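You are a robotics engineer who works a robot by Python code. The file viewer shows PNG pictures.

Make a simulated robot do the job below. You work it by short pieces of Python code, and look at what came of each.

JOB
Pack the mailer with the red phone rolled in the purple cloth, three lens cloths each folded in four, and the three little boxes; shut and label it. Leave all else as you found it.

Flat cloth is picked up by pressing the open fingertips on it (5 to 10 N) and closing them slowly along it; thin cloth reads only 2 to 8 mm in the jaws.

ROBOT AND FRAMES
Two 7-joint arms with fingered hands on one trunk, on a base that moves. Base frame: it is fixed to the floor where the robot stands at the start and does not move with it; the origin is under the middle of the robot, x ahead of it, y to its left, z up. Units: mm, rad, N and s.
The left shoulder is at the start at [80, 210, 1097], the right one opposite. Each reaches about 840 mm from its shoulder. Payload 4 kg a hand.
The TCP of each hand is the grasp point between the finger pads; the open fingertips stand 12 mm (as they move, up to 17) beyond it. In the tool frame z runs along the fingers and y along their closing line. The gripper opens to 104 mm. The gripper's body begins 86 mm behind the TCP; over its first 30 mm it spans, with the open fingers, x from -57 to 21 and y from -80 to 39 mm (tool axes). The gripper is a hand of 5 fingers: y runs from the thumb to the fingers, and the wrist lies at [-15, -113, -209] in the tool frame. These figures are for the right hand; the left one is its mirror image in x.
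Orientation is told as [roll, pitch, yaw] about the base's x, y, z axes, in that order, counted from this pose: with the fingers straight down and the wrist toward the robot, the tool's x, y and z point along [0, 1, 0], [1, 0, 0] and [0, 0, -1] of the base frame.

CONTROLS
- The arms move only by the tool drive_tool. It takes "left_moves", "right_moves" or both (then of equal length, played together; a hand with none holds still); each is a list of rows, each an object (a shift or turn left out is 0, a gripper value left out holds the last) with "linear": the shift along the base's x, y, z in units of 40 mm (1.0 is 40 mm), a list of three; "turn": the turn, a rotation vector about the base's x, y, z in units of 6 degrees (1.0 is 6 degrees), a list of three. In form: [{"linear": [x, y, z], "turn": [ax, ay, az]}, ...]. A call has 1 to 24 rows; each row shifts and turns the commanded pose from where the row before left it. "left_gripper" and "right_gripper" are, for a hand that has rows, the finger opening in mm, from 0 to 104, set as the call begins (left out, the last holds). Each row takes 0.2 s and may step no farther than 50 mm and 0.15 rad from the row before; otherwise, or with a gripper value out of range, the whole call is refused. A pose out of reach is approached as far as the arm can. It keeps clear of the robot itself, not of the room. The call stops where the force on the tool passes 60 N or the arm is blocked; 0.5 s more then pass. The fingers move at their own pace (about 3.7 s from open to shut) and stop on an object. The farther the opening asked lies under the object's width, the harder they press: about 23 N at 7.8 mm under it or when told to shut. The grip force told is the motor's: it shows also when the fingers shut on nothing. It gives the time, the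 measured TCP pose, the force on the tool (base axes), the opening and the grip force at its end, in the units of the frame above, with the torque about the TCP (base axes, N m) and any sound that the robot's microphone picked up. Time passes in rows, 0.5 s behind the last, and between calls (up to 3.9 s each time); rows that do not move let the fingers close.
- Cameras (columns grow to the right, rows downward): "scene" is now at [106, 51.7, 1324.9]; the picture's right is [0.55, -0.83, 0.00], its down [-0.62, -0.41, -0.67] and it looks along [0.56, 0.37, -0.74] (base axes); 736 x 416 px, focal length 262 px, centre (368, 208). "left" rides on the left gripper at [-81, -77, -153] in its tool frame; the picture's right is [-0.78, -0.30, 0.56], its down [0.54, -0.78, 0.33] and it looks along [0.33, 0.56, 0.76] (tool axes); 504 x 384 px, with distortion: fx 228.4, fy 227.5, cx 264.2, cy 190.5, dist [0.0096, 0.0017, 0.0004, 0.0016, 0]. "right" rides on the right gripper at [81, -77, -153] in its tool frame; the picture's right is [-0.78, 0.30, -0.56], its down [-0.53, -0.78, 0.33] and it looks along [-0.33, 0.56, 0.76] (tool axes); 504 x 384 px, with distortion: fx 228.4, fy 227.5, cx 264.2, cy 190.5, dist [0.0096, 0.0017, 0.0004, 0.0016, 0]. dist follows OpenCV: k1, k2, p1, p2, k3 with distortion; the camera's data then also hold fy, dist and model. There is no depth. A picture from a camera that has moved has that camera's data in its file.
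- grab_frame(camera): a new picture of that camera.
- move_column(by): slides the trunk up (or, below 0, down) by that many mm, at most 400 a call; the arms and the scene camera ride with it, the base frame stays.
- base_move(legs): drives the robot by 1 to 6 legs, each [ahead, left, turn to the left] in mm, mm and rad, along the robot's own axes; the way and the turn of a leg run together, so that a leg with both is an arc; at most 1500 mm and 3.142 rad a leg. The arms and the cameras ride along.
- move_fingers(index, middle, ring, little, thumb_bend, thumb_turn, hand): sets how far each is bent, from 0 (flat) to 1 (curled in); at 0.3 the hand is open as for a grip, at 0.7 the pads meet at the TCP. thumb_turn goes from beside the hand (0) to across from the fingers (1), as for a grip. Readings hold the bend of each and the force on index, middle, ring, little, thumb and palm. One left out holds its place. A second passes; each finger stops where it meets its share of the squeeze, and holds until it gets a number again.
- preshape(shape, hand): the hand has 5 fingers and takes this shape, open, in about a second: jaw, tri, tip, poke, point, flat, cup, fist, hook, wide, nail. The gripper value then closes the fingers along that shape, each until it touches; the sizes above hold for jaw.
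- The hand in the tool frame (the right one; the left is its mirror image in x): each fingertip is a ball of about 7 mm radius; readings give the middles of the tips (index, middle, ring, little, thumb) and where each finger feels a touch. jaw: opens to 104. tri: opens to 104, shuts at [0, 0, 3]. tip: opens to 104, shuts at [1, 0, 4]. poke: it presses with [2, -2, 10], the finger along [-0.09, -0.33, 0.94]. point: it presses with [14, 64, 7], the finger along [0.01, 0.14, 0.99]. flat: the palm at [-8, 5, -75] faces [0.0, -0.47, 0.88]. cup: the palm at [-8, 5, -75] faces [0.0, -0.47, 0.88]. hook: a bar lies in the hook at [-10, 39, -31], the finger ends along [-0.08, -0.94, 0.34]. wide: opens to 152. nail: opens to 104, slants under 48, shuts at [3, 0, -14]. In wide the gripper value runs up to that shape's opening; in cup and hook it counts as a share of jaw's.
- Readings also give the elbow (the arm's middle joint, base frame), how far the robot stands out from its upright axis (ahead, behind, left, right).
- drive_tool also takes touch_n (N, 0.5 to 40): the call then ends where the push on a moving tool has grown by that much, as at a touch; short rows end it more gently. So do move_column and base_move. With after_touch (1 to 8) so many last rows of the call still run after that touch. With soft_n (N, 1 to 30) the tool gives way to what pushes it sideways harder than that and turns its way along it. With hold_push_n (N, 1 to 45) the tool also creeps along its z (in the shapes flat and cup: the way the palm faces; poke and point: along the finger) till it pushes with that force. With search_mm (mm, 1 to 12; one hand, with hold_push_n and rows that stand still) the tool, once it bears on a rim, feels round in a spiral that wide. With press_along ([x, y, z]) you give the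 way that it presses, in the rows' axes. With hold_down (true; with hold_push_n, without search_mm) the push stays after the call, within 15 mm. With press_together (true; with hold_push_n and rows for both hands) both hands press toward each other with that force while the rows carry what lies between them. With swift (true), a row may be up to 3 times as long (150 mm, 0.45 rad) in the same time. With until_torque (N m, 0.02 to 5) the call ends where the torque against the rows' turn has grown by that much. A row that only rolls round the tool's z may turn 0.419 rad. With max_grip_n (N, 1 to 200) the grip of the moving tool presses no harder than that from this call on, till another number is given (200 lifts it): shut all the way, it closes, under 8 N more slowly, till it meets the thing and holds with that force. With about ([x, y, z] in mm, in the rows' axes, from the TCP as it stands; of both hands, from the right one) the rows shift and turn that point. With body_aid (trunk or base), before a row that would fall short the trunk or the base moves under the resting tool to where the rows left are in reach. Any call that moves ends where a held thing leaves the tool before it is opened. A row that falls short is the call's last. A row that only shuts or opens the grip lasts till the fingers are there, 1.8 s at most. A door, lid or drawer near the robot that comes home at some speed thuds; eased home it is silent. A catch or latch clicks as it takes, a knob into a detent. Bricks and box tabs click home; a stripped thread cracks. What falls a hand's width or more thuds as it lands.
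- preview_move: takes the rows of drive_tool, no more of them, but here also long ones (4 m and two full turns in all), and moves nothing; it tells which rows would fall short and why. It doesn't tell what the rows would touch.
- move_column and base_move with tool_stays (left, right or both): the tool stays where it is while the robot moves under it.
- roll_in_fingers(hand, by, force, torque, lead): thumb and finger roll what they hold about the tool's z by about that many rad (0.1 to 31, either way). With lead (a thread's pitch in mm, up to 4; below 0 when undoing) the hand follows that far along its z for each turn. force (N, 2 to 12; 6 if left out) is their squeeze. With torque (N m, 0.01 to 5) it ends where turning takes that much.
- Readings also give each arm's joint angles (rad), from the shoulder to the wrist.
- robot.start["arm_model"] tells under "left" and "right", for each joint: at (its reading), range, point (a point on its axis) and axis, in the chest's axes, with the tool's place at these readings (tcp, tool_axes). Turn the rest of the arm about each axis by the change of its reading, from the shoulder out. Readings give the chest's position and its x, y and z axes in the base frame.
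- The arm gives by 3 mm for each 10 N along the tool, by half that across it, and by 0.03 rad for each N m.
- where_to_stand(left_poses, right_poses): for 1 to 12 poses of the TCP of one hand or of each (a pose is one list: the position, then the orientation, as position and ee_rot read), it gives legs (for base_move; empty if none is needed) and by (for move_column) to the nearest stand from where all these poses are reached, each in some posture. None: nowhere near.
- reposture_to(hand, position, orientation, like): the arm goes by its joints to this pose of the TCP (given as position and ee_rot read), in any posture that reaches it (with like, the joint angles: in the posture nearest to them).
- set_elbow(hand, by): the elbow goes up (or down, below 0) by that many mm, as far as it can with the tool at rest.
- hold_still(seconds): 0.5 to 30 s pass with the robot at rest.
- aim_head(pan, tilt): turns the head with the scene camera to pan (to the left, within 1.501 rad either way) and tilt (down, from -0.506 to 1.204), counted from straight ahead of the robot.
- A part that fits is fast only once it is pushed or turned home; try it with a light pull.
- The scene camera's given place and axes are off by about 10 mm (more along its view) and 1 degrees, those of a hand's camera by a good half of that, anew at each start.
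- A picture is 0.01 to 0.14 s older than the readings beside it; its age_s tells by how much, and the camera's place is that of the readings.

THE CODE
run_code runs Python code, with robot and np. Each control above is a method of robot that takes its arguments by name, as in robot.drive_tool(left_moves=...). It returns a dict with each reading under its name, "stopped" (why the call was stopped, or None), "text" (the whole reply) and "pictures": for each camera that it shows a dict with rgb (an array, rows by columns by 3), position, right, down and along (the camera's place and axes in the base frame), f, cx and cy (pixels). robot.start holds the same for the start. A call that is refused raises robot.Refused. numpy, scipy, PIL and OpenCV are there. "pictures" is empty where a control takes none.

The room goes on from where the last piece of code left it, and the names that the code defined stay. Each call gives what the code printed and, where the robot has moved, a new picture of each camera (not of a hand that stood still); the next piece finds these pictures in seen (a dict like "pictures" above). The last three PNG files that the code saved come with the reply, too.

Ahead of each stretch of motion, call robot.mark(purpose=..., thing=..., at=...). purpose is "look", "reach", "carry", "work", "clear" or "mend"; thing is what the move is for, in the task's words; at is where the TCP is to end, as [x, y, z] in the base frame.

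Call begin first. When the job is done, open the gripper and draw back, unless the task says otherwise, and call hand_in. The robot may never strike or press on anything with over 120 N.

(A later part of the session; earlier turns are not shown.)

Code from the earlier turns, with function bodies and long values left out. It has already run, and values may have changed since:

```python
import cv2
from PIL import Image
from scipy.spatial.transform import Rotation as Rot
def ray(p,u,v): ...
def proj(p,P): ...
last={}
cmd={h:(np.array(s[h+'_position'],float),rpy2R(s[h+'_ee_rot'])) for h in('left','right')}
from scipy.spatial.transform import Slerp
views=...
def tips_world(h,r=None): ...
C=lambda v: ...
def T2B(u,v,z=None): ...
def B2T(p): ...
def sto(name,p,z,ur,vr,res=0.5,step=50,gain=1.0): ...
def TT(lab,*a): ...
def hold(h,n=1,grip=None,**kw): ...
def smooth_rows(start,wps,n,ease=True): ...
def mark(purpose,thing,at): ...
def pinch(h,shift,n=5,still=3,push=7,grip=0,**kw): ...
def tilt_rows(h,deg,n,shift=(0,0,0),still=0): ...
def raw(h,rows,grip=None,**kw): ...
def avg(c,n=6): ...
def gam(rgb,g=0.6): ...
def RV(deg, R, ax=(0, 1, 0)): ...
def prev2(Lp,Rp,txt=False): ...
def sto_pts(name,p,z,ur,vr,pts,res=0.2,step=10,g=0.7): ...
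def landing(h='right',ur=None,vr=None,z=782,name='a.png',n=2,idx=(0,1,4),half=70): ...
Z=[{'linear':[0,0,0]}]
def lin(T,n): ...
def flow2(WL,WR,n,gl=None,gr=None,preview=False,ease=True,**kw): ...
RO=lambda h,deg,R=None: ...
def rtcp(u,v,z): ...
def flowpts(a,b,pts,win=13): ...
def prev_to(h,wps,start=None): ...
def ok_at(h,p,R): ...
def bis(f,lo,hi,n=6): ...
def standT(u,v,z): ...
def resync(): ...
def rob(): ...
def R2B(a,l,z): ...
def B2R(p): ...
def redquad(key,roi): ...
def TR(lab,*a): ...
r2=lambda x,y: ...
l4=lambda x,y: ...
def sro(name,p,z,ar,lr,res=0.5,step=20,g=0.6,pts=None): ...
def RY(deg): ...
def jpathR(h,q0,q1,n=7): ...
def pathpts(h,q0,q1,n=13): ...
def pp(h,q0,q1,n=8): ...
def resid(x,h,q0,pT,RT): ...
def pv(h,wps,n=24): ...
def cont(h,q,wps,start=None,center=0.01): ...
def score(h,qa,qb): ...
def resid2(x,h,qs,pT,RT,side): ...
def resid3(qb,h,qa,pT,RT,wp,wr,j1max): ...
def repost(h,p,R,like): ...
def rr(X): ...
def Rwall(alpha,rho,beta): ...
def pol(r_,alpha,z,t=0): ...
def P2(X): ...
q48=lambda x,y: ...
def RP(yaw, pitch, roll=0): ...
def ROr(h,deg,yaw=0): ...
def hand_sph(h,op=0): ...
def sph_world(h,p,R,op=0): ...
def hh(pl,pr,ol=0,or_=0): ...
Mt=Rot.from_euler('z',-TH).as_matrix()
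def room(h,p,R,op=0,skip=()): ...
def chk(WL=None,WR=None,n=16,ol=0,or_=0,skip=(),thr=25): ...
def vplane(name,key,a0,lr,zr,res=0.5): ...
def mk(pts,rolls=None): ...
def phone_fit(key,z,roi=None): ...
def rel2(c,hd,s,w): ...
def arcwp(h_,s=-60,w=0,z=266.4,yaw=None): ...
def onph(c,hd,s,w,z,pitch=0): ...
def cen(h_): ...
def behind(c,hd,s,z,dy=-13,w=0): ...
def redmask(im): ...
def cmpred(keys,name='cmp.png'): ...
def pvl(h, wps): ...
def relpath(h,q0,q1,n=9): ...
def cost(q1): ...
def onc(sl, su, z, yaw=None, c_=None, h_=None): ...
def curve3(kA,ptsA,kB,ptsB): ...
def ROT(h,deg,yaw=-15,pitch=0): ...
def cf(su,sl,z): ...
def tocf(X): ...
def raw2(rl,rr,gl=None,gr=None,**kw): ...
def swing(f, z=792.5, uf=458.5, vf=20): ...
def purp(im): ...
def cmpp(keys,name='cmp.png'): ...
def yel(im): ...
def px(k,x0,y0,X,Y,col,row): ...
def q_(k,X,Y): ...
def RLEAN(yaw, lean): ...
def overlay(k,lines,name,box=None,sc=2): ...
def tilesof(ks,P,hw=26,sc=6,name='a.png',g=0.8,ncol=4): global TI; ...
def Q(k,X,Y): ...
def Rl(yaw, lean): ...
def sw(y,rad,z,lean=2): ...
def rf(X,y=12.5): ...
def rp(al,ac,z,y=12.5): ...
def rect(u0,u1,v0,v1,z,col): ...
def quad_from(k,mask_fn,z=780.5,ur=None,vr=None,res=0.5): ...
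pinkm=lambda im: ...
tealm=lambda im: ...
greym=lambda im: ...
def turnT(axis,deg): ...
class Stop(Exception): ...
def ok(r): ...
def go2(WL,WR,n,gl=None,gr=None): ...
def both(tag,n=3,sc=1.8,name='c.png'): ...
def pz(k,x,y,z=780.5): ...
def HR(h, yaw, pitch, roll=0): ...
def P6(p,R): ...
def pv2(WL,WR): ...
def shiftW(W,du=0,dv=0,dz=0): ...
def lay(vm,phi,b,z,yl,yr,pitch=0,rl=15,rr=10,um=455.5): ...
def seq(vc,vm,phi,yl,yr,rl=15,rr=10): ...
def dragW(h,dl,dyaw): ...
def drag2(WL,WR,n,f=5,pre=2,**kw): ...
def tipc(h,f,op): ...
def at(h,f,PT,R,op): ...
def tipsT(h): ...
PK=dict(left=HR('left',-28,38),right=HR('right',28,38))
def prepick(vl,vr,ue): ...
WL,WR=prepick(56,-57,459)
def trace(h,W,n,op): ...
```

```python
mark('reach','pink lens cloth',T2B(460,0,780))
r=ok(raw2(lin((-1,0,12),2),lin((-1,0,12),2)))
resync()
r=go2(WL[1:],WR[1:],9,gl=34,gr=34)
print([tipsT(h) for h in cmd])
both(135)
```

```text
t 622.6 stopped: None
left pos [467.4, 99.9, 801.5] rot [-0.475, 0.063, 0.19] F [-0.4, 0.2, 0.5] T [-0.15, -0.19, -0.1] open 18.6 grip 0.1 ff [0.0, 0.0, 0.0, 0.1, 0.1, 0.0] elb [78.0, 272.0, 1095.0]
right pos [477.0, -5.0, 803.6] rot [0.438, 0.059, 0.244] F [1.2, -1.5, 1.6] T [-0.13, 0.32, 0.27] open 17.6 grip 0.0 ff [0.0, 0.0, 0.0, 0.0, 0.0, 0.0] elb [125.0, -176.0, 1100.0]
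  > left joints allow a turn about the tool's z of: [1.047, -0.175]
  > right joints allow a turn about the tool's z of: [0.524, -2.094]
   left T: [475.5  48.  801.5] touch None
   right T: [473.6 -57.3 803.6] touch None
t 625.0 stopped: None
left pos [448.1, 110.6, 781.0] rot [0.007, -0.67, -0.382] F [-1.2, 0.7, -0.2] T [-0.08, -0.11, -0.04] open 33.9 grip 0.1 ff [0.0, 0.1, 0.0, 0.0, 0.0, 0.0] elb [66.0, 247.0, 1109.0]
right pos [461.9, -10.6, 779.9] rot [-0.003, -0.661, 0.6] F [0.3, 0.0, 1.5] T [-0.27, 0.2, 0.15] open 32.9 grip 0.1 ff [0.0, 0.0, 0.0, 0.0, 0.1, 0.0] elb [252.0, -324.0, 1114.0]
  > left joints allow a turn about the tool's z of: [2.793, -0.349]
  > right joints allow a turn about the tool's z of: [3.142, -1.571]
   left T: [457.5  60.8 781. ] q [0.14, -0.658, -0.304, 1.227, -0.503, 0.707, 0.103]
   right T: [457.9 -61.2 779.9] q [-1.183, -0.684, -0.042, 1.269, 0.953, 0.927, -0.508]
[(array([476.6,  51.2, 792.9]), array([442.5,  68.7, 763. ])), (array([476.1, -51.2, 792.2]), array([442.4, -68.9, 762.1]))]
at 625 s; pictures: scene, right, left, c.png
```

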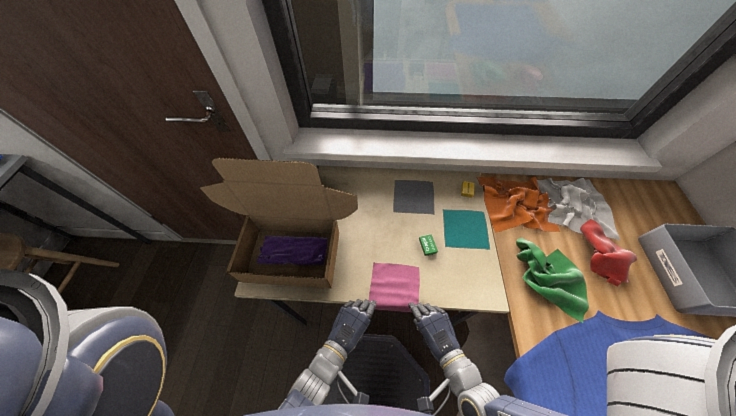

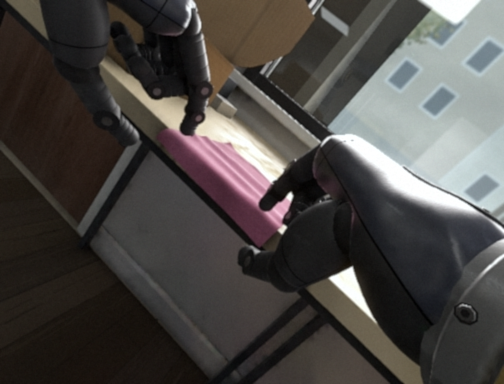

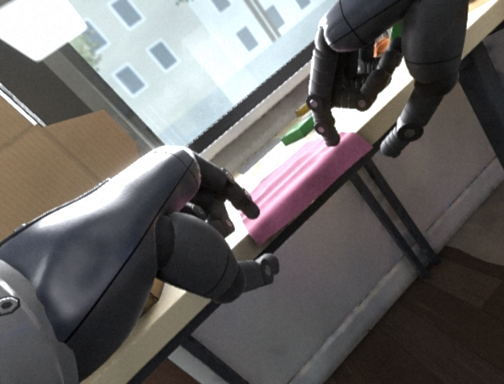

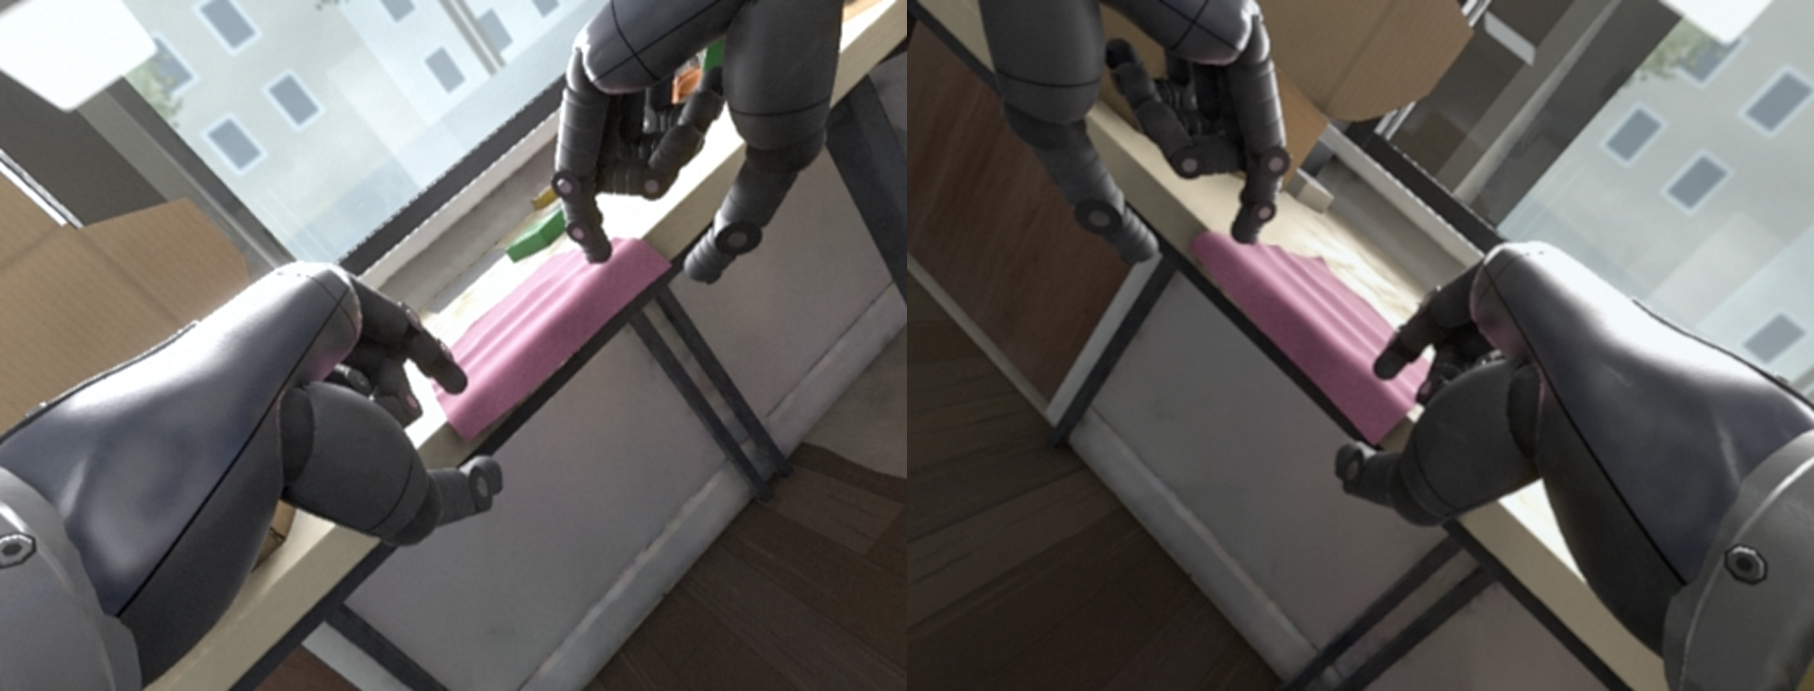

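```python
f=lambda x,y:((x+.5)/1.8-.5,(y+.5)/1.8-.5)
A=TT('NL',('L135',*f(464,440)),('R135',*f(1190-907,247)))
B=TT('NR',('L135',*f(671,265)),('R135',*f(1378-907,444)))
tilesof(['L135','R135','S135'],A,hw=30,sc=7,name='a.png',ncol=3); 
tilesof(['L135','R135','S135'],B,hw=30,sc=7,name='b.png',ncol=3)
sto('c.png',C('S135'),772,(430,640),(-100,100),0.3,20)
```

```text
NL [473.4  68.5 768.3] [0.7, 0.7]
NR [467.1 -72.9 763.4] [0.6, 0.6]
at 625 s; pictures: a.png, b.png, c.png
```

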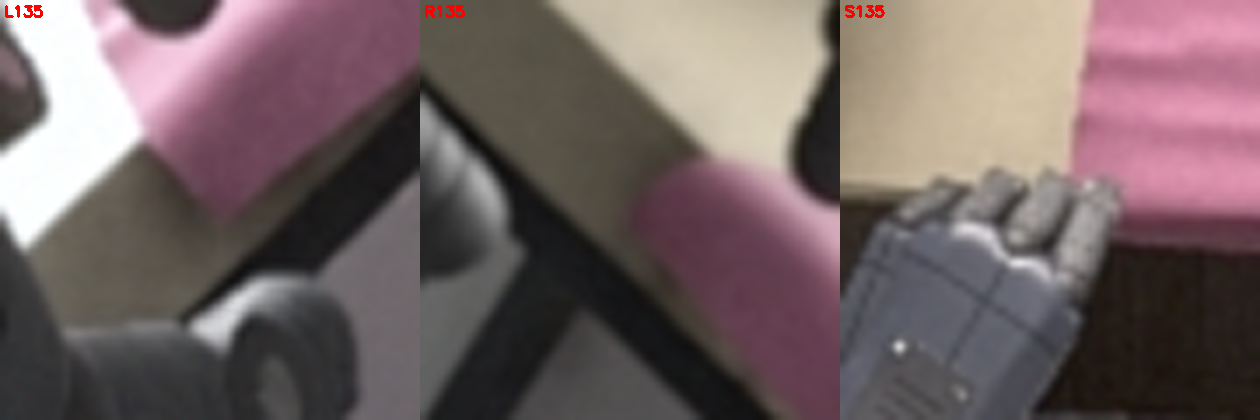

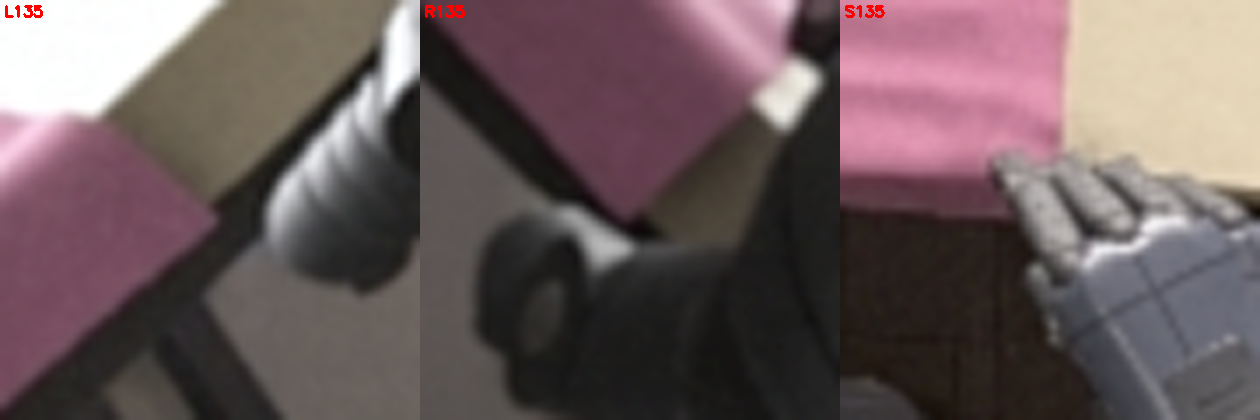

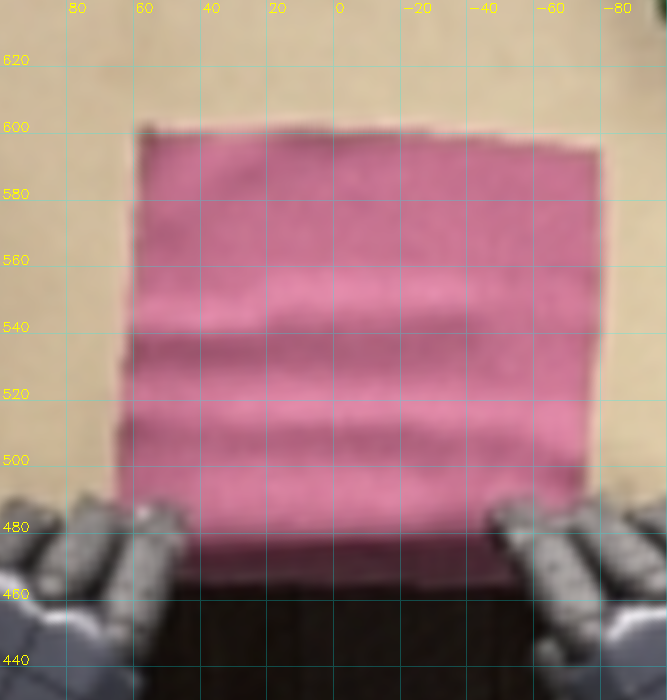

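```python
def onu(k,x,y,u):
    o,r=ray(C(k),x,y); o=o@Mt.T; r=r@Mt.T; return (o+r*(u-o[0])/r[0]).round(1)
def orthoU(k,u,vr,zr,res=0.2,name='a.png',g=0.7):
    V=np.arange(vr[1],vr[0],-res); Zs=np.arange(zr[1],zr[0],-res); VV,ZZ=np.meshgrid(V,Zs)
    Pw=np.c_[np.full(VV.size,u),VV.ravel(),ZZ.ravel()]@Mt
    uv=proj(C(k),Pw).astype(np.float32).reshape(*VV.shape,2)
    im=cv2.remap(gam(views[k][1]['rgb'],g),uv[...,0],uv[...,1],cv2.INTER_CUBIC).copy()
    for z in range(int(zr[0]//10+1)*10,int(zr[1]),10):
        y=int((zr[1]-z)/res); cv2.line(im,(0,y),(14,y),(255,255,0),1); cv2.putText(im,str(z),(16,y+4),0,0.4,(255,255,0),1)
    for v in range(int(vr[0]//20+1)*20,int(vr[1]),20):
        x=int((vr[1]-v)/res); cv2.line(im,(x,0),(x,10),(255,255,0),1); cv2.putText(im,str(v),(x-10,22),0,0.4,(255,255,0),1)
    if name: Image.fromarray(im).save(name)
    return im
Image.fromarray(np.vstack([orthoU(k,479.5,(-130,130),(720,800),name=None) for k in('L135','R135')])).save('a.png')
print(B2T(C('L135')['position']),B2T(C('R135')['position']))
```

```text
[281.6  59.  852.7] [287.8 -67.  851.3]
at 625 s; pictures: a.png
```

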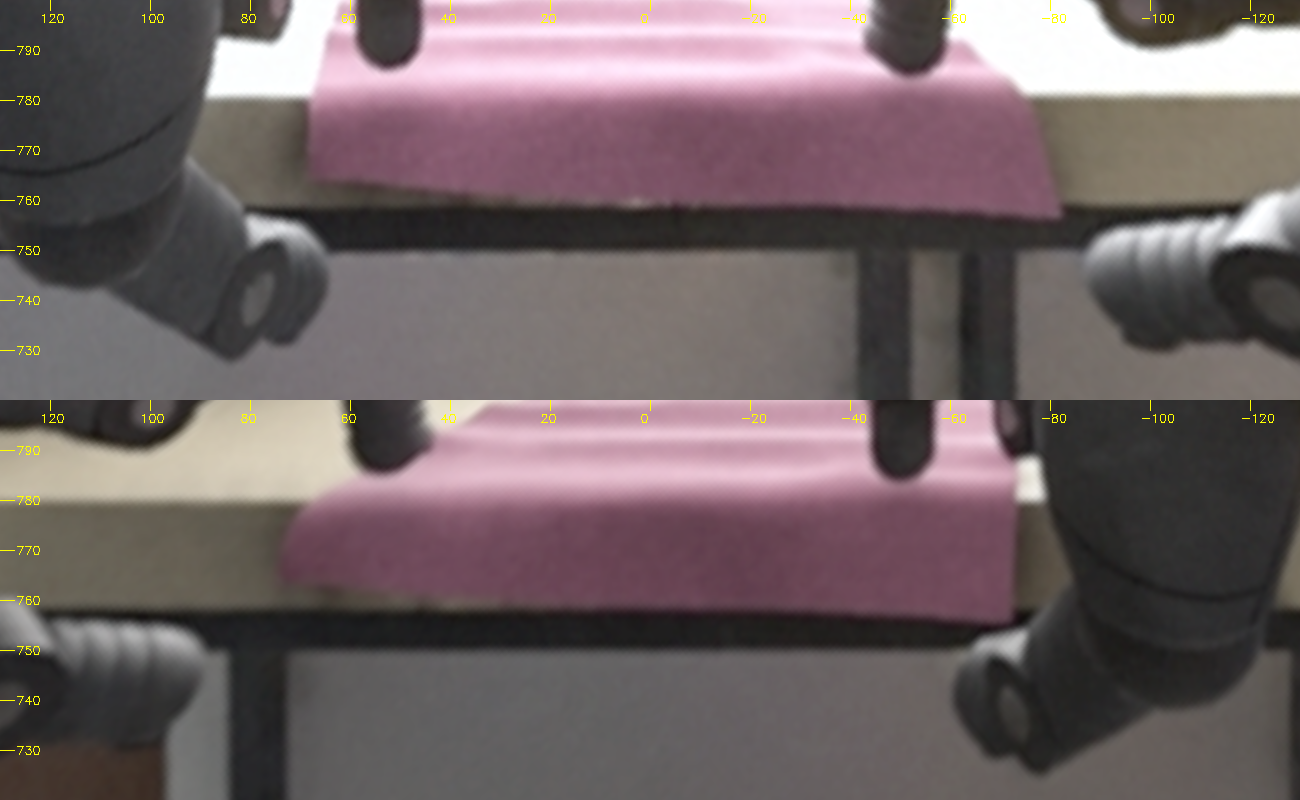

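```python
op=46
WL=[at('left','thumb',P,PK['left'],op) for P in [(450,61,755.5),(470.5,53,756),(470,53,765),(466,53,773),(467,53,777)]]
WR=[at('right','thumb',P,PK['right'],op) for P in [(450,-63,752),(471,-58,752.5),(468.5,-58,763),(463,-58,773),(465,-58,777)]]
print(last['left_fingertips'][4],last['right_fingertips'][4],tipc('left','thumb',34))
chk(WL,WR,14,op,op); flow2(WL,WR,14,preview=True)
mark('reach','pink lens cloth',T2B(488,-2,795))
r=ok(flow2(WL[:2],WR[:2],6,gl=op,gr=op))
print([tipsT(h) for h in cmd])
both(136)
```

```text
[-0.1, -24.5, 3.6] [0.6, -24.6, 3.4] [ -1.  -27.    3.8]
hand-hand min (35, 6, 6) row 8 | tcp dist [121, 112, 103, 95, 91, 91, 91, 91]
   left {'table': ((-2, 4), 8)}
   right {'table': ((-3, 4), 8)}
max step 7 mm 0.000 rad: every row is in reach
t 626.6 stopped: None
left pos [482.9, 96.7, 779.6] rot [0.004, -0.667, -0.379] F [-1.4, -0.1, 1.2] T [0.15, -0.03, 0.01] open 45.4 grip 0.1 ff [0.0, 0.0, 0.1, 0.0, 0.9, 0.0] elb [86.0, 243.0, 1094.0]
right pos [494.5, 6.2, 775.2] rot [-0.003, -0.66, 0.6] F [-2.1, -1.2, 1.9] T [-0.28, 0.11, 0.05] open 44.1 grip 0.1 ff [0.1, 0.0, 0.0, 0.1, 0.4, 0.0] elb [265.0, -312.0, 1102.0]
  > left joints allow a turn about the tool's z of: [2.793, -0.349]
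  > right joints allow a turn about the tool's z of: [2.967, -1.396]
   left T: [490.6  43.1 779.6] q [0.202, -0.578, -0.394, 1.201, -0.489, 0.628, 0.096]
   right T: [492.2 -48.1 775.2] q [-1.239, -0.618, 0.058, 1.244, 0.967, 0.852, -0.504]
[(array([512.8,  30.5, 795.7]), array([471.9,  53.9, 757.7])), (array([515.9, -35.9, 790.2]), array([472.8, -58.9, 754.2]))]
at 627 s; pictures: scene, right, left, c.png
```

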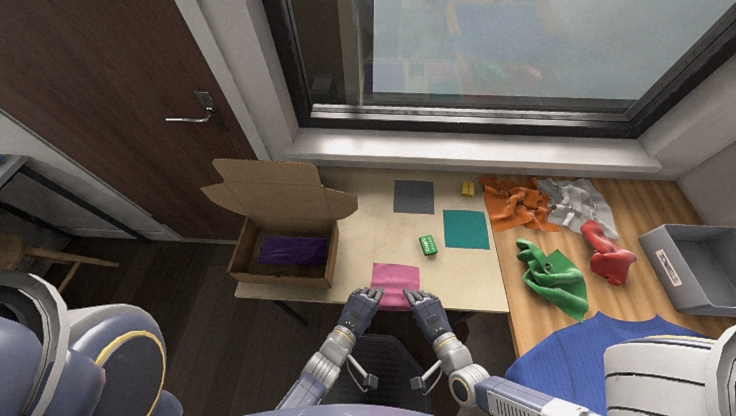

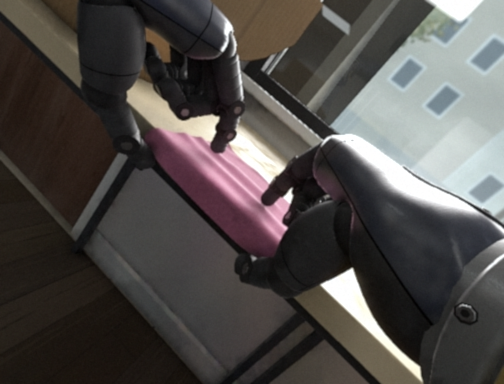

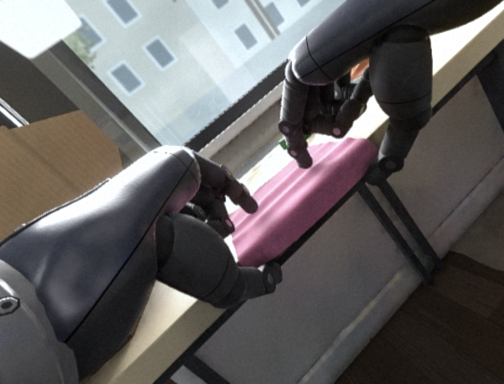

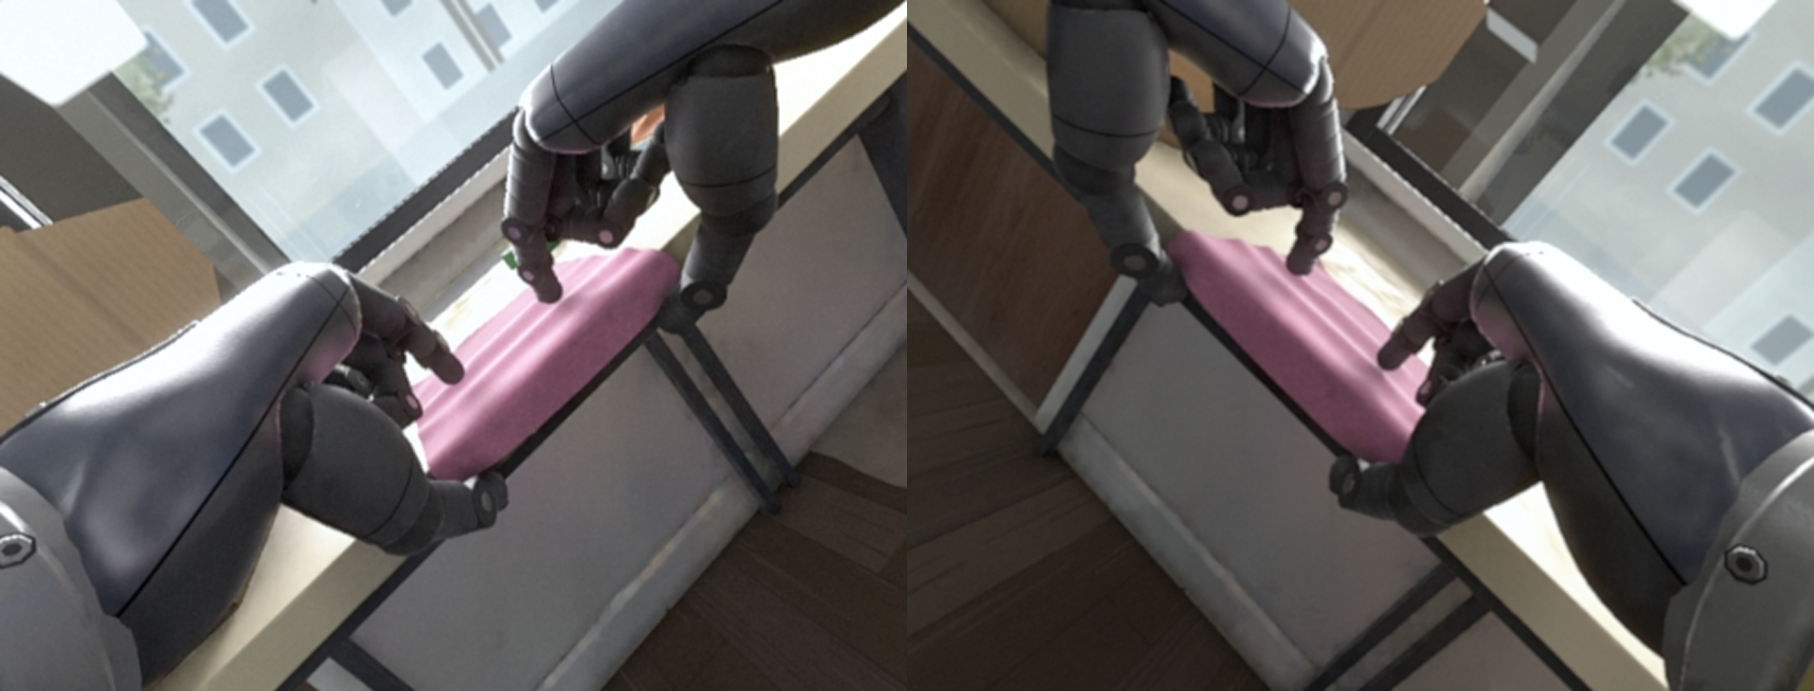

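```python
def tipc(h,f,op):
    sx=1 if h=='right' else -1
    return np.array([1*sx,op/2+7.3,4.0]) if f=='index' else np.array([0.5*sx,-(op/2+7.6),3.5])
WL=[at('left','thumb',P,PK['left'],op) for P in [(470.5,53.5,760),(469,53.5,767),(465,53.5,774),(466,53.5,778)]]
WR=[at('right','thumb',P,PK['right'],op) for P in [(471,-59,756),(467.5,-59,764),(461.5,-59,773),(462,-59,778)]]
mark('work','pink lens cloth',T2B(484,-2,800))
r=ok(flow2(WL,WR,7))
print([tipsT(h) for h in cmd])
both(137)
```

```text
t 628.4 stopped: None
left pos [477.3, 96.5, 799.8] rot [0.003, -0.667, -0.38] F [0.1, -1.6, 0.0] T [0.05, -0.03, 0.16] open 45.4 grip 0.1 ff [0.1, 0.1, 0.0, 0.0, 0.0, 0.0] elb [72.0, 245.0, 1105.0]
right pos [483.9, 3.2, 799.1] rot [-0.004, -0.66, 0.599] F [-0.4, -0.5, 1.7] T [-0.27, 0.08, 0.12] open 44.1 grip 0.0 ff [0.1, 0.1, 0.0, 0.1, 0.0, 0.1] elb [252.0, -325.0, 1117.0]
  > left joints allow a turn about the tool's z of: [2.793, -0.349]
  > right joints allow a turn about the tool's z of: [3.142, -1.396]
   left T: [485.   43.5 799.8] q [0.166, -0.635, -0.379, 1.302, -0.497, 0.588, 0.108]
   right T: [481.3 -49.9 799.1] q [-1.189, -0.689, 0.021, 1.365, 0.976, 0.829, -0.56]
[(array([507.2,  30.9, 815.9]), array([466.3,  54.3, 777.9])), (array([505. , -37.8, 814.1]), array([461.9, -60.7, 778.1]))]
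at 628 s; pictures: scene, right, left, c.png
```

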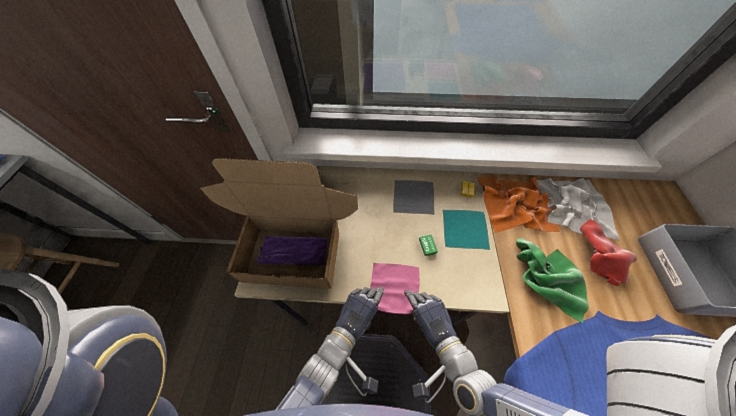

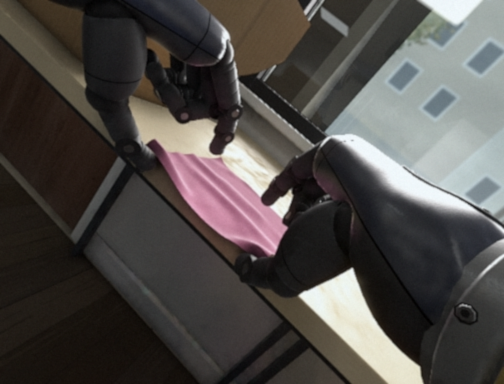

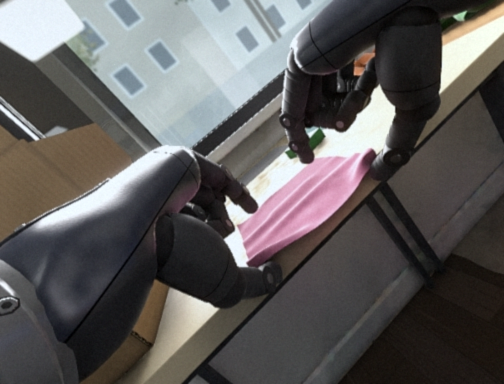

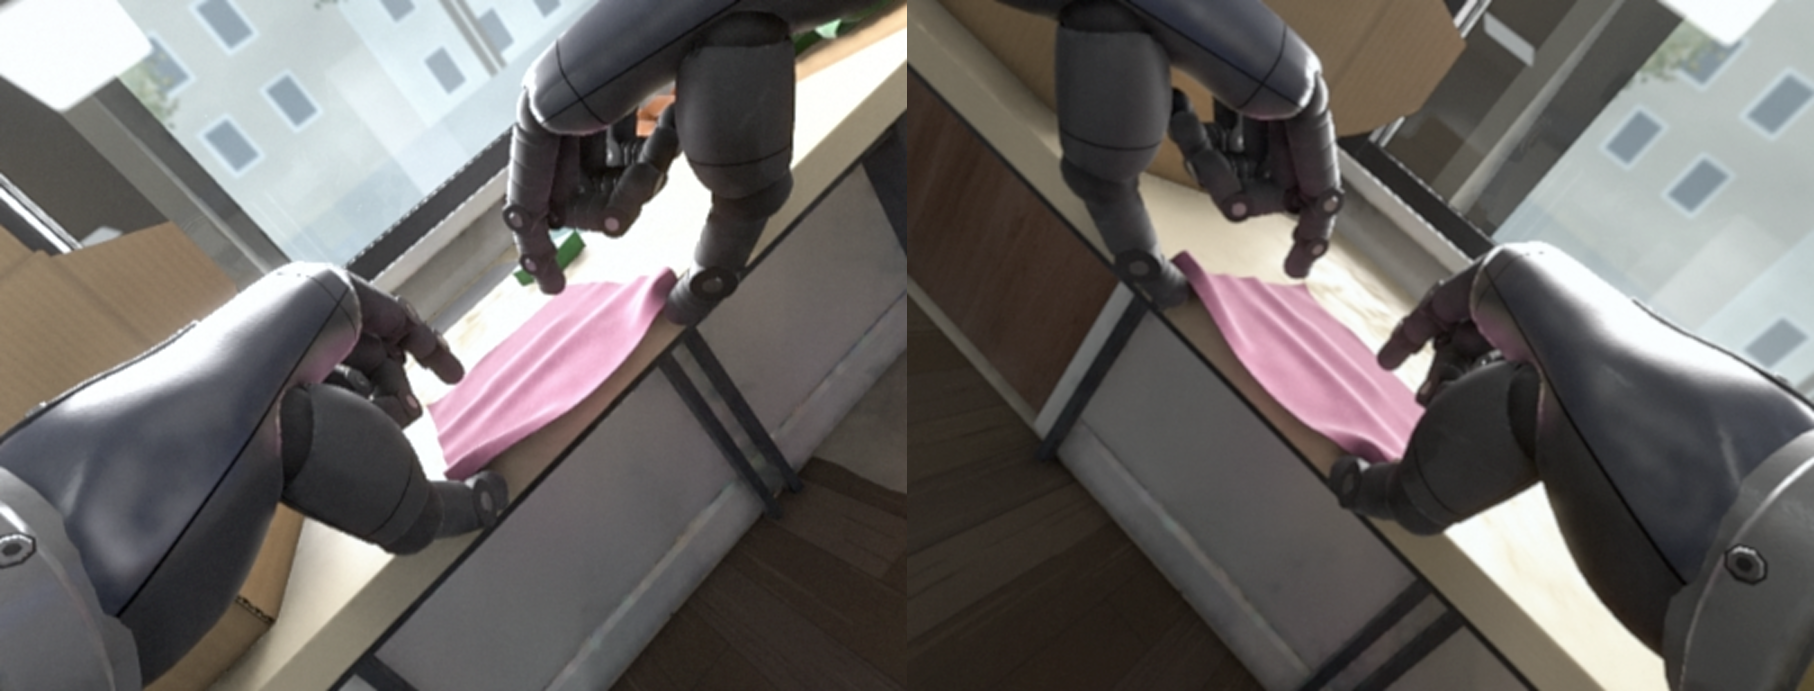

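```python
def zoomtips(tag,name='a.png',hw=30,sc=8):
    rows=[]
    for h in ('left','right'):
        P=tips_world(h)[4]; t=[]
        for k in ('L%d'%tag,'R%d'%tag):
            uv=proj(C(k),P[None])[0]; x0,y0=int(uv[0])-hw,int(uv[1])-hw
            im=np.pad(views[k][1]['rgb'],((80,80),(80,80),(0,0)))[y0+80:y0+80+2*hw,x0+80:x0+80+2*hw]
            if im.shape[:2]!=(2*hw,2*hw): im=np.zeros((2*hw,2*hw,3),np.uint8)
            im=cv2.resize(gam(im,0.6),None,fx=sc,fy=sc,interpolation=cv2.INTER_CUBIC).copy()
            cv2.circle(im,(int((uv[0]-x0+.5)*sc),int((uv[1]-y0+.5)*sc)),3,(0,255,0),-1); cv2.putText(im,'%s %s %d %d'%(k,h,x0,y0),(4,16),0,0.5,(255,255,0),1); t.append(im)
        rows.append(np.hstack(t))
    Image.fromarray(np.vstack(rows)).save(name)
zoomtips(137)
```

```text
at 628 s; pictures: a.png
```

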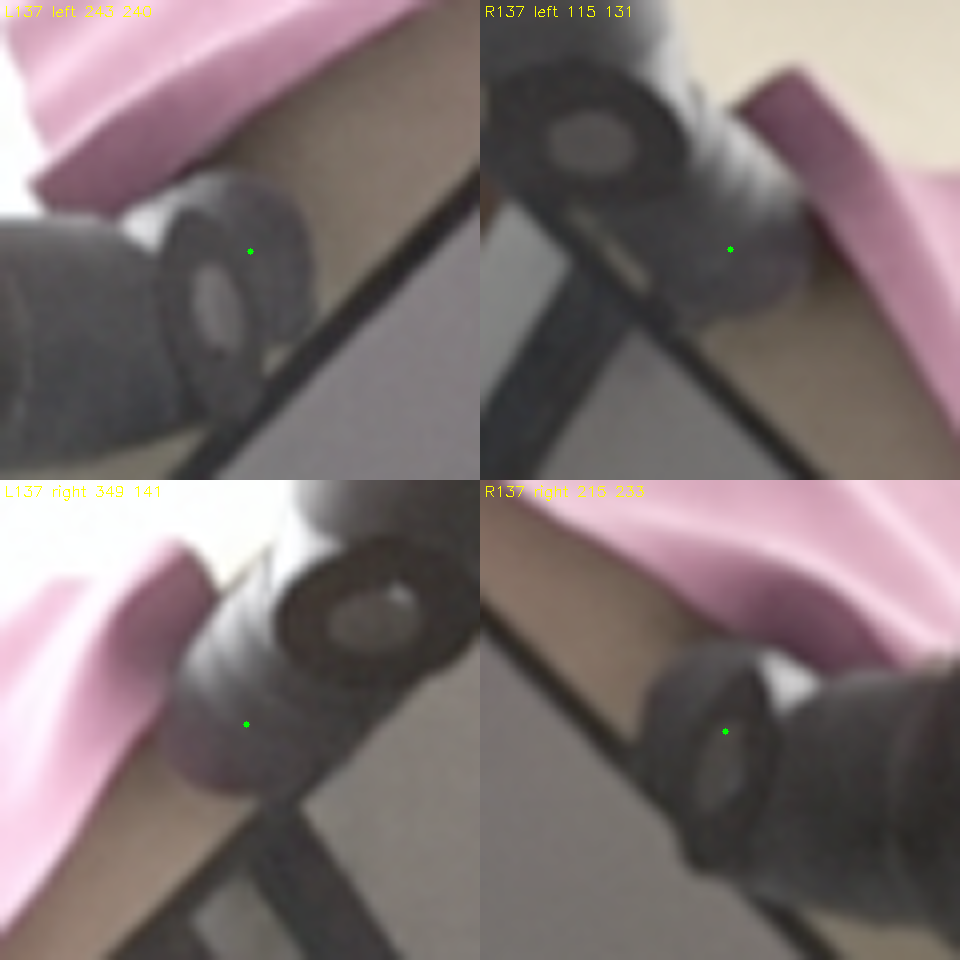

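```python
WL=[at('left','thumb',(467.5,54.5,781),PK['left'],0)]
WR=[at('right','thumb',(464.5,-60,781),PK['right'],0)]
r=ok(flow2(WL,WR,9,gl=0,gr=0,ease=False,max_grip_n=12))
print([tipsT(h) for h in cmd])
both(138); zoomtips(138)
```

```text
t 630.6 stopped: None
left pos [461.8, 104.8, 789.1] rot [0.003, -0.668, -0.38] F [1.5, -2.5, -0.4] T [0.15, -0.15, 0.16] open 0.0 grip 3.9 ff [0.1, 0.1, 0.0, 0.0, 0.1, 0.0] elb [69.0, 247.0, 1107.0]
right pos [471.0, -7.6, 788.3] rot [-0.003, -0.662, 0.6] F [-0.8, -0.9, 3.6] T [-0.38, 0.27, 0.21] open 0.0 grip 12.4 ff [0.1, 0.0, 0.0, 0.1, 0.1, 0.0] elb [251.0, -326.0, 1117.0]
  > left joints allow a turn about the tool's z of: [2.793, -0.349]
  > right joints allow a turn about the tool's z of: [3.142, -1.396]
   left T: [470.5  53.5 789.1] q [0.145, -0.644, -0.335, 1.26, -0.492, 0.651, 0.105]
   right T: [467.3 -59.2 788.3] q [-1.185, -0.693, -0.012, 1.309, 0.955, 0.887, -0.52]
[(array([474.1,  49.3, 788.8]), array([467.2,  54.7, 780.2])), (array([470.3, -54.4, 786.4]), array([461.6, -61.2, 778.4]))]
at 631 s; pictures: scene, right, left, c.png, a.png
```

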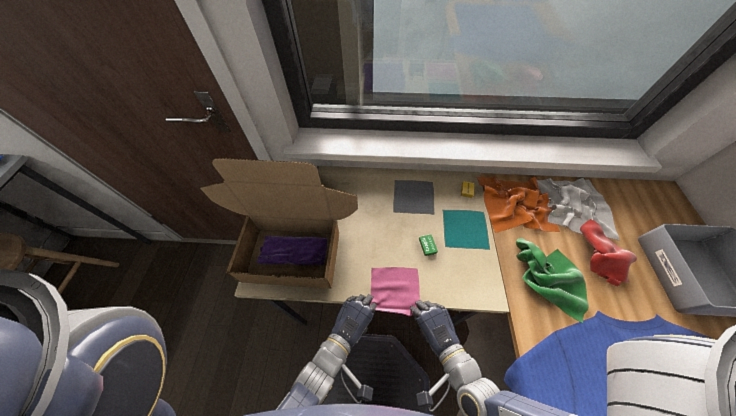

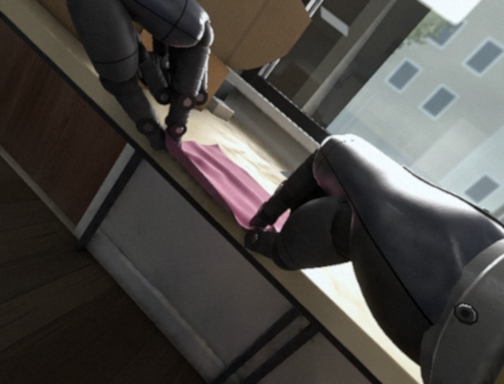

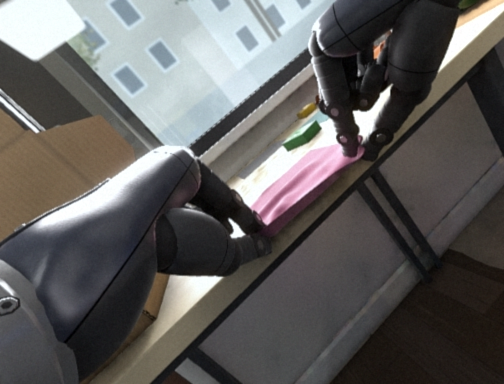

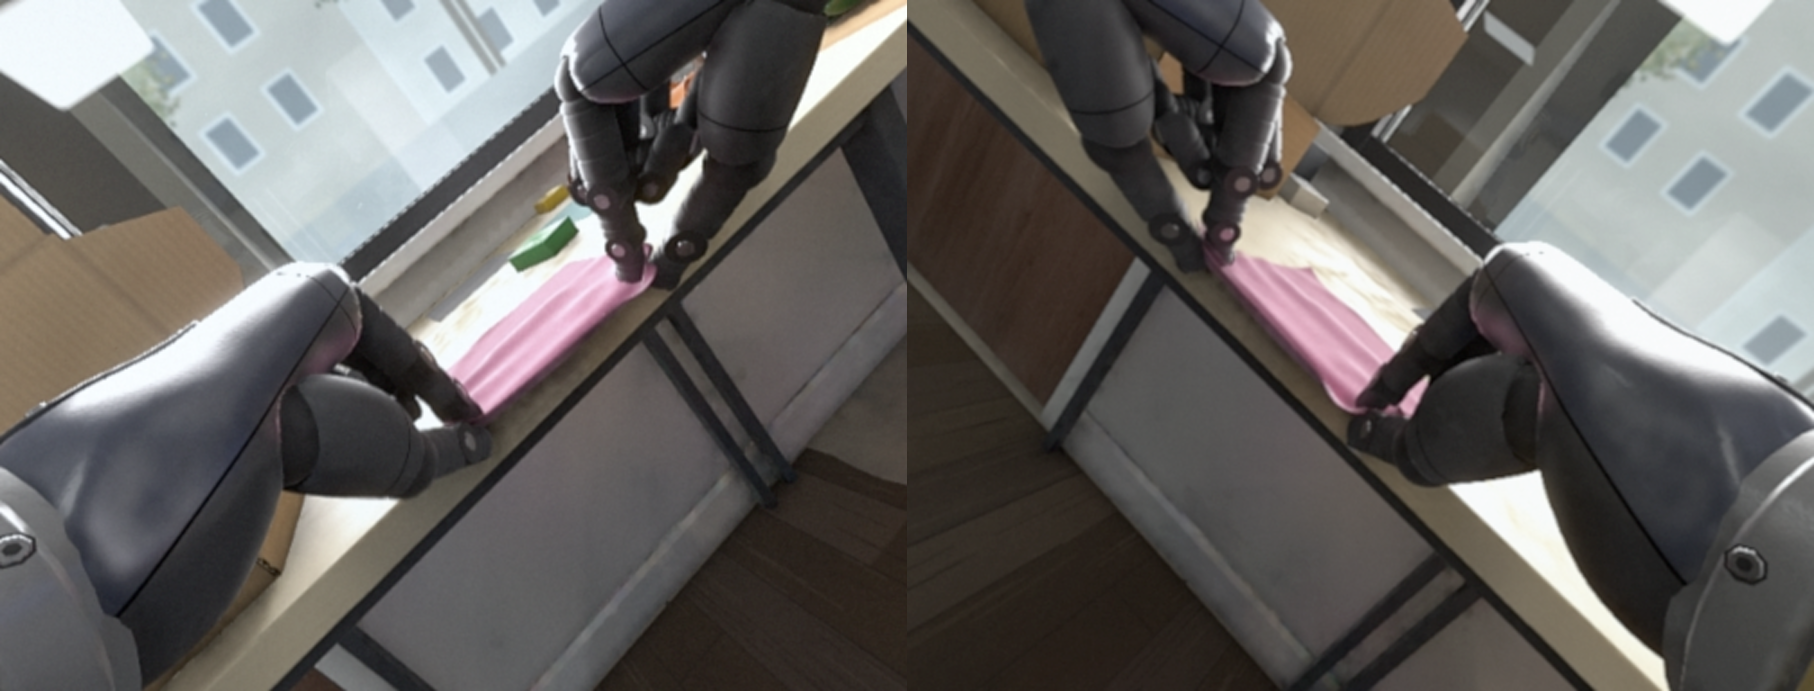

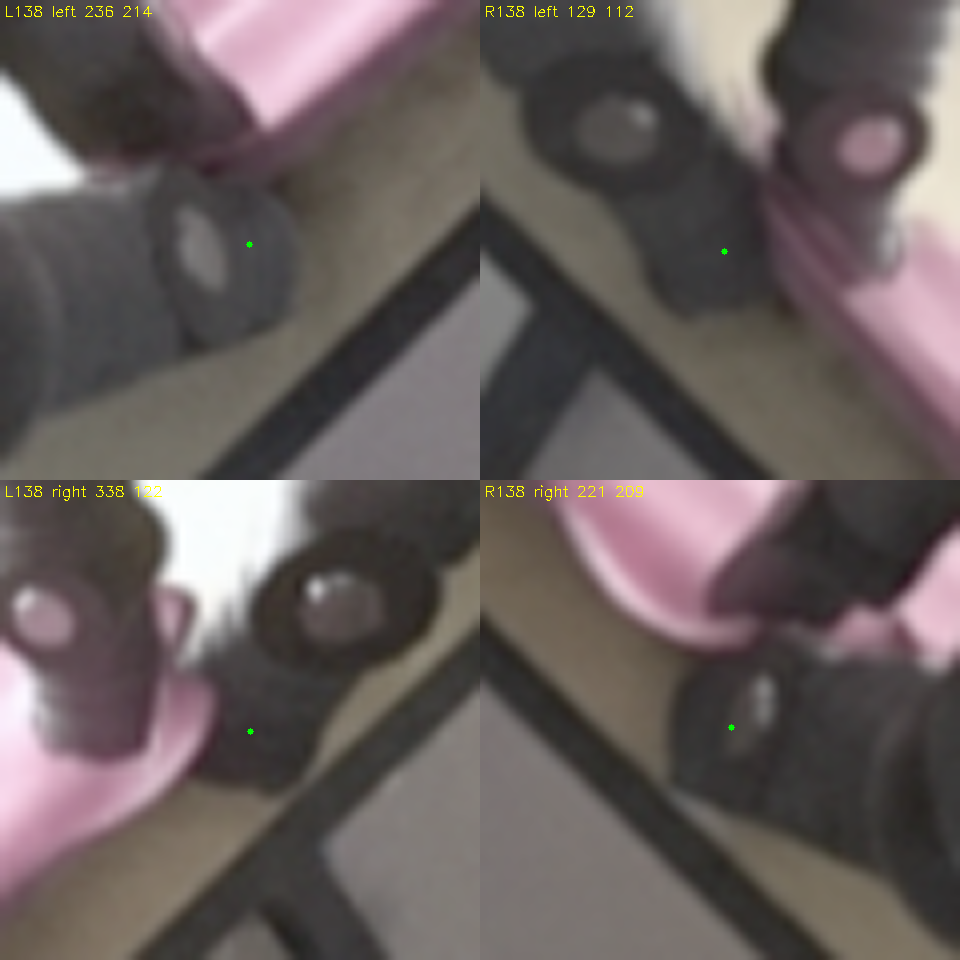

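```python
CT=np.array([0,0,3.8])
def atc(PT,R): return (T2B(*PT)-R@CT,R)
def lay(vm,phi,b,z,yl,yr,pitch=0,rl=15,rr=10,um=455.5,sp=112,da=0):
    f=np.radians(phi); d=np.array([np.cos(f),np.sin(f)]); e=np.array([np.sin(f),-np.cos(f)]); M=np.array([um,vm])
    a=M+(70+da-sp/2)*e+b*d; c=M+(70+da+sp/2)*e+b*d
    return atc((*a,z),HR('left',yl,pitch,rl)),atc((*c,z),HR('right',yr,pitch,rr))
def midc(c,phi,z,yl,yr,pitch,rl,rr,sp=112):
    f=np.radians(phi); e=np.array([np.sin(f),-np.cos(f)]); c=np.array(c)
    return atc((*(c-e*sp/2),z),HR('left',yl,pitch,rl)),atc((*(c+e*sp/2),z),HR('right',yr,pitch,rr))
def liftpath(vm,phi,yl,yr,c0=(470,-3),rl=15,rr=10):
    W=[midc((c0[0]+8,c0[1]),0,815,-26,30,30,2,2),midc((c0[0]+35,c0[1]+2),4,868,-18,36,15,8,5),midc((c0[0]+55,c0[1]+25),phi*0.45,917,-18+(yl+18)*0.45,36+(yr-36)*0.45,5,12,8),lay(vm,phi,50,922,yl,yr,0,rl,rr)]
    return [w[0] for w in W],[w[1] for w in W]
for vm,phi,yl,yr in ((20,75,35,90),(20,75,45,95),(20,65,30,85),(-10,75,35,90),(20,85,45,100)):
    WL,WR=liftpath(vm,phi,yl,yr)
    for b,z,pt in ((-35,828,0),(24,800,-10)):
        l,r_=lay(vm,phi,b,z,yl,yr,pt); WL.append(l); WR.append(r_)
    print((vm,phi,yl,yr),[hh(a,b)[0] for a,b in zip(WL,WR)],[l[:150] for l in pv2(WL,WR).split('\n') if 'fingertips' not in l])
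    print('   ',[{k:v[0] for k,v in room(h,*w).items() if v[0]<30 and k!='table'} for h,W in (('left',WL),('right',WR)) for w in W[3:]])
```

```text
(20, 75, 35, 90) [53, 42, 41, 44, 44, 22] ['every row is in reach']
    [{}, {}, {}, {}, {}, {}]
(20, 75, 45, 95) [53, 42, 37, 37, 37, 17] ['left hand would fall short: row 5 (row 5: the arm would meet the other arm; short by 16.0 mm and 0.0 rad; another posture of the arm reaches the last ']
    [{}, {}, {}, {}, {}, {}]
(20, 65, 30, 85) [53, 42, 41, 45, 45, 23] ['every row is in reach']
    [{}, {}, {}, {}, {}, {}]
(-10, 75, 35, 90) [53, 42, 41, 44, 44, 22] ['left hand would fall short: row 5 (row 5: the arm would meet the other arm; short by 18.0 mm and 0.0 rad; another posture of the arm reaches the last ']
    [{}, {}, {}, {}, {}, {}]
(20, 85, 45, 100) [53, 42, 41, 44, 44, 22] ['left hand would fall short: row 5 (row 5: the arm would meet the other arm; short by 33.0 mm and 0.0 rad; another posture of the arm reaches the last ']
    [{}, {}, {}, {}, {}, {}]
at 631 s; pictures: scene
```

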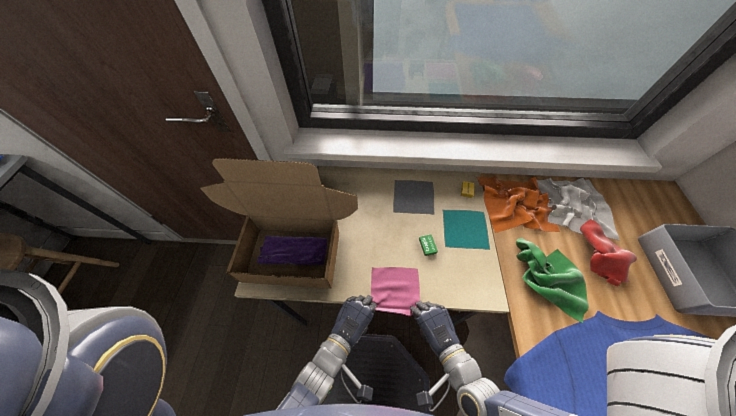

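```python
VM,PHI,YL,YR=30,70,30,87
WL,WR=liftpath(VM,PHI,YL,YR)
mark('work','pink lens cloth',T2B(500,0,868))
r=ok(flow2(WL[:2],WR[:2],9))
both(139)
```

```text
t 633.8 stopped: None
left pos [490.9, 110.5, 872.6] rot [-0.138, -0.265, -0.171] F [0.3, 0.5, 1.9] T [-0.06, 0.04, -0.23] open 0.0 grip 11.4 ff [0.0, 0.0, 0.0, 0.1, 0.1, 0.0] elb [62.0, 285.0, 1107.0]
right pos [510.6, -1.8, 871.6] rot [0.093, -0.258, 0.717] F [-0.4, -1.5, -0.7] T [0.19, -0.05, 0.1] open 0.0 grip 11.7 ff [0.0, 0.0, 0.0, 0.0, 0.0, 0.0] elb [136.0, -235.0, 1112.0]
  > left joints allow a turn about the tool's z of: [2.094, -0.175]
  > right joints allow a turn about the tool's z of: [0.698, -1.92]
   left T: [500.1  56.  872.6] q [-0.037, -0.653, -0.457, 1.874, -0.436, -0.367, 0.351]
   right T: [507.3 -57.8 871.6] q [-0.476, -0.674, 0.255, 1.927, 0.92, -0.55, -0.866]
at 634 s; pictures: scene, right, left, c.png
```

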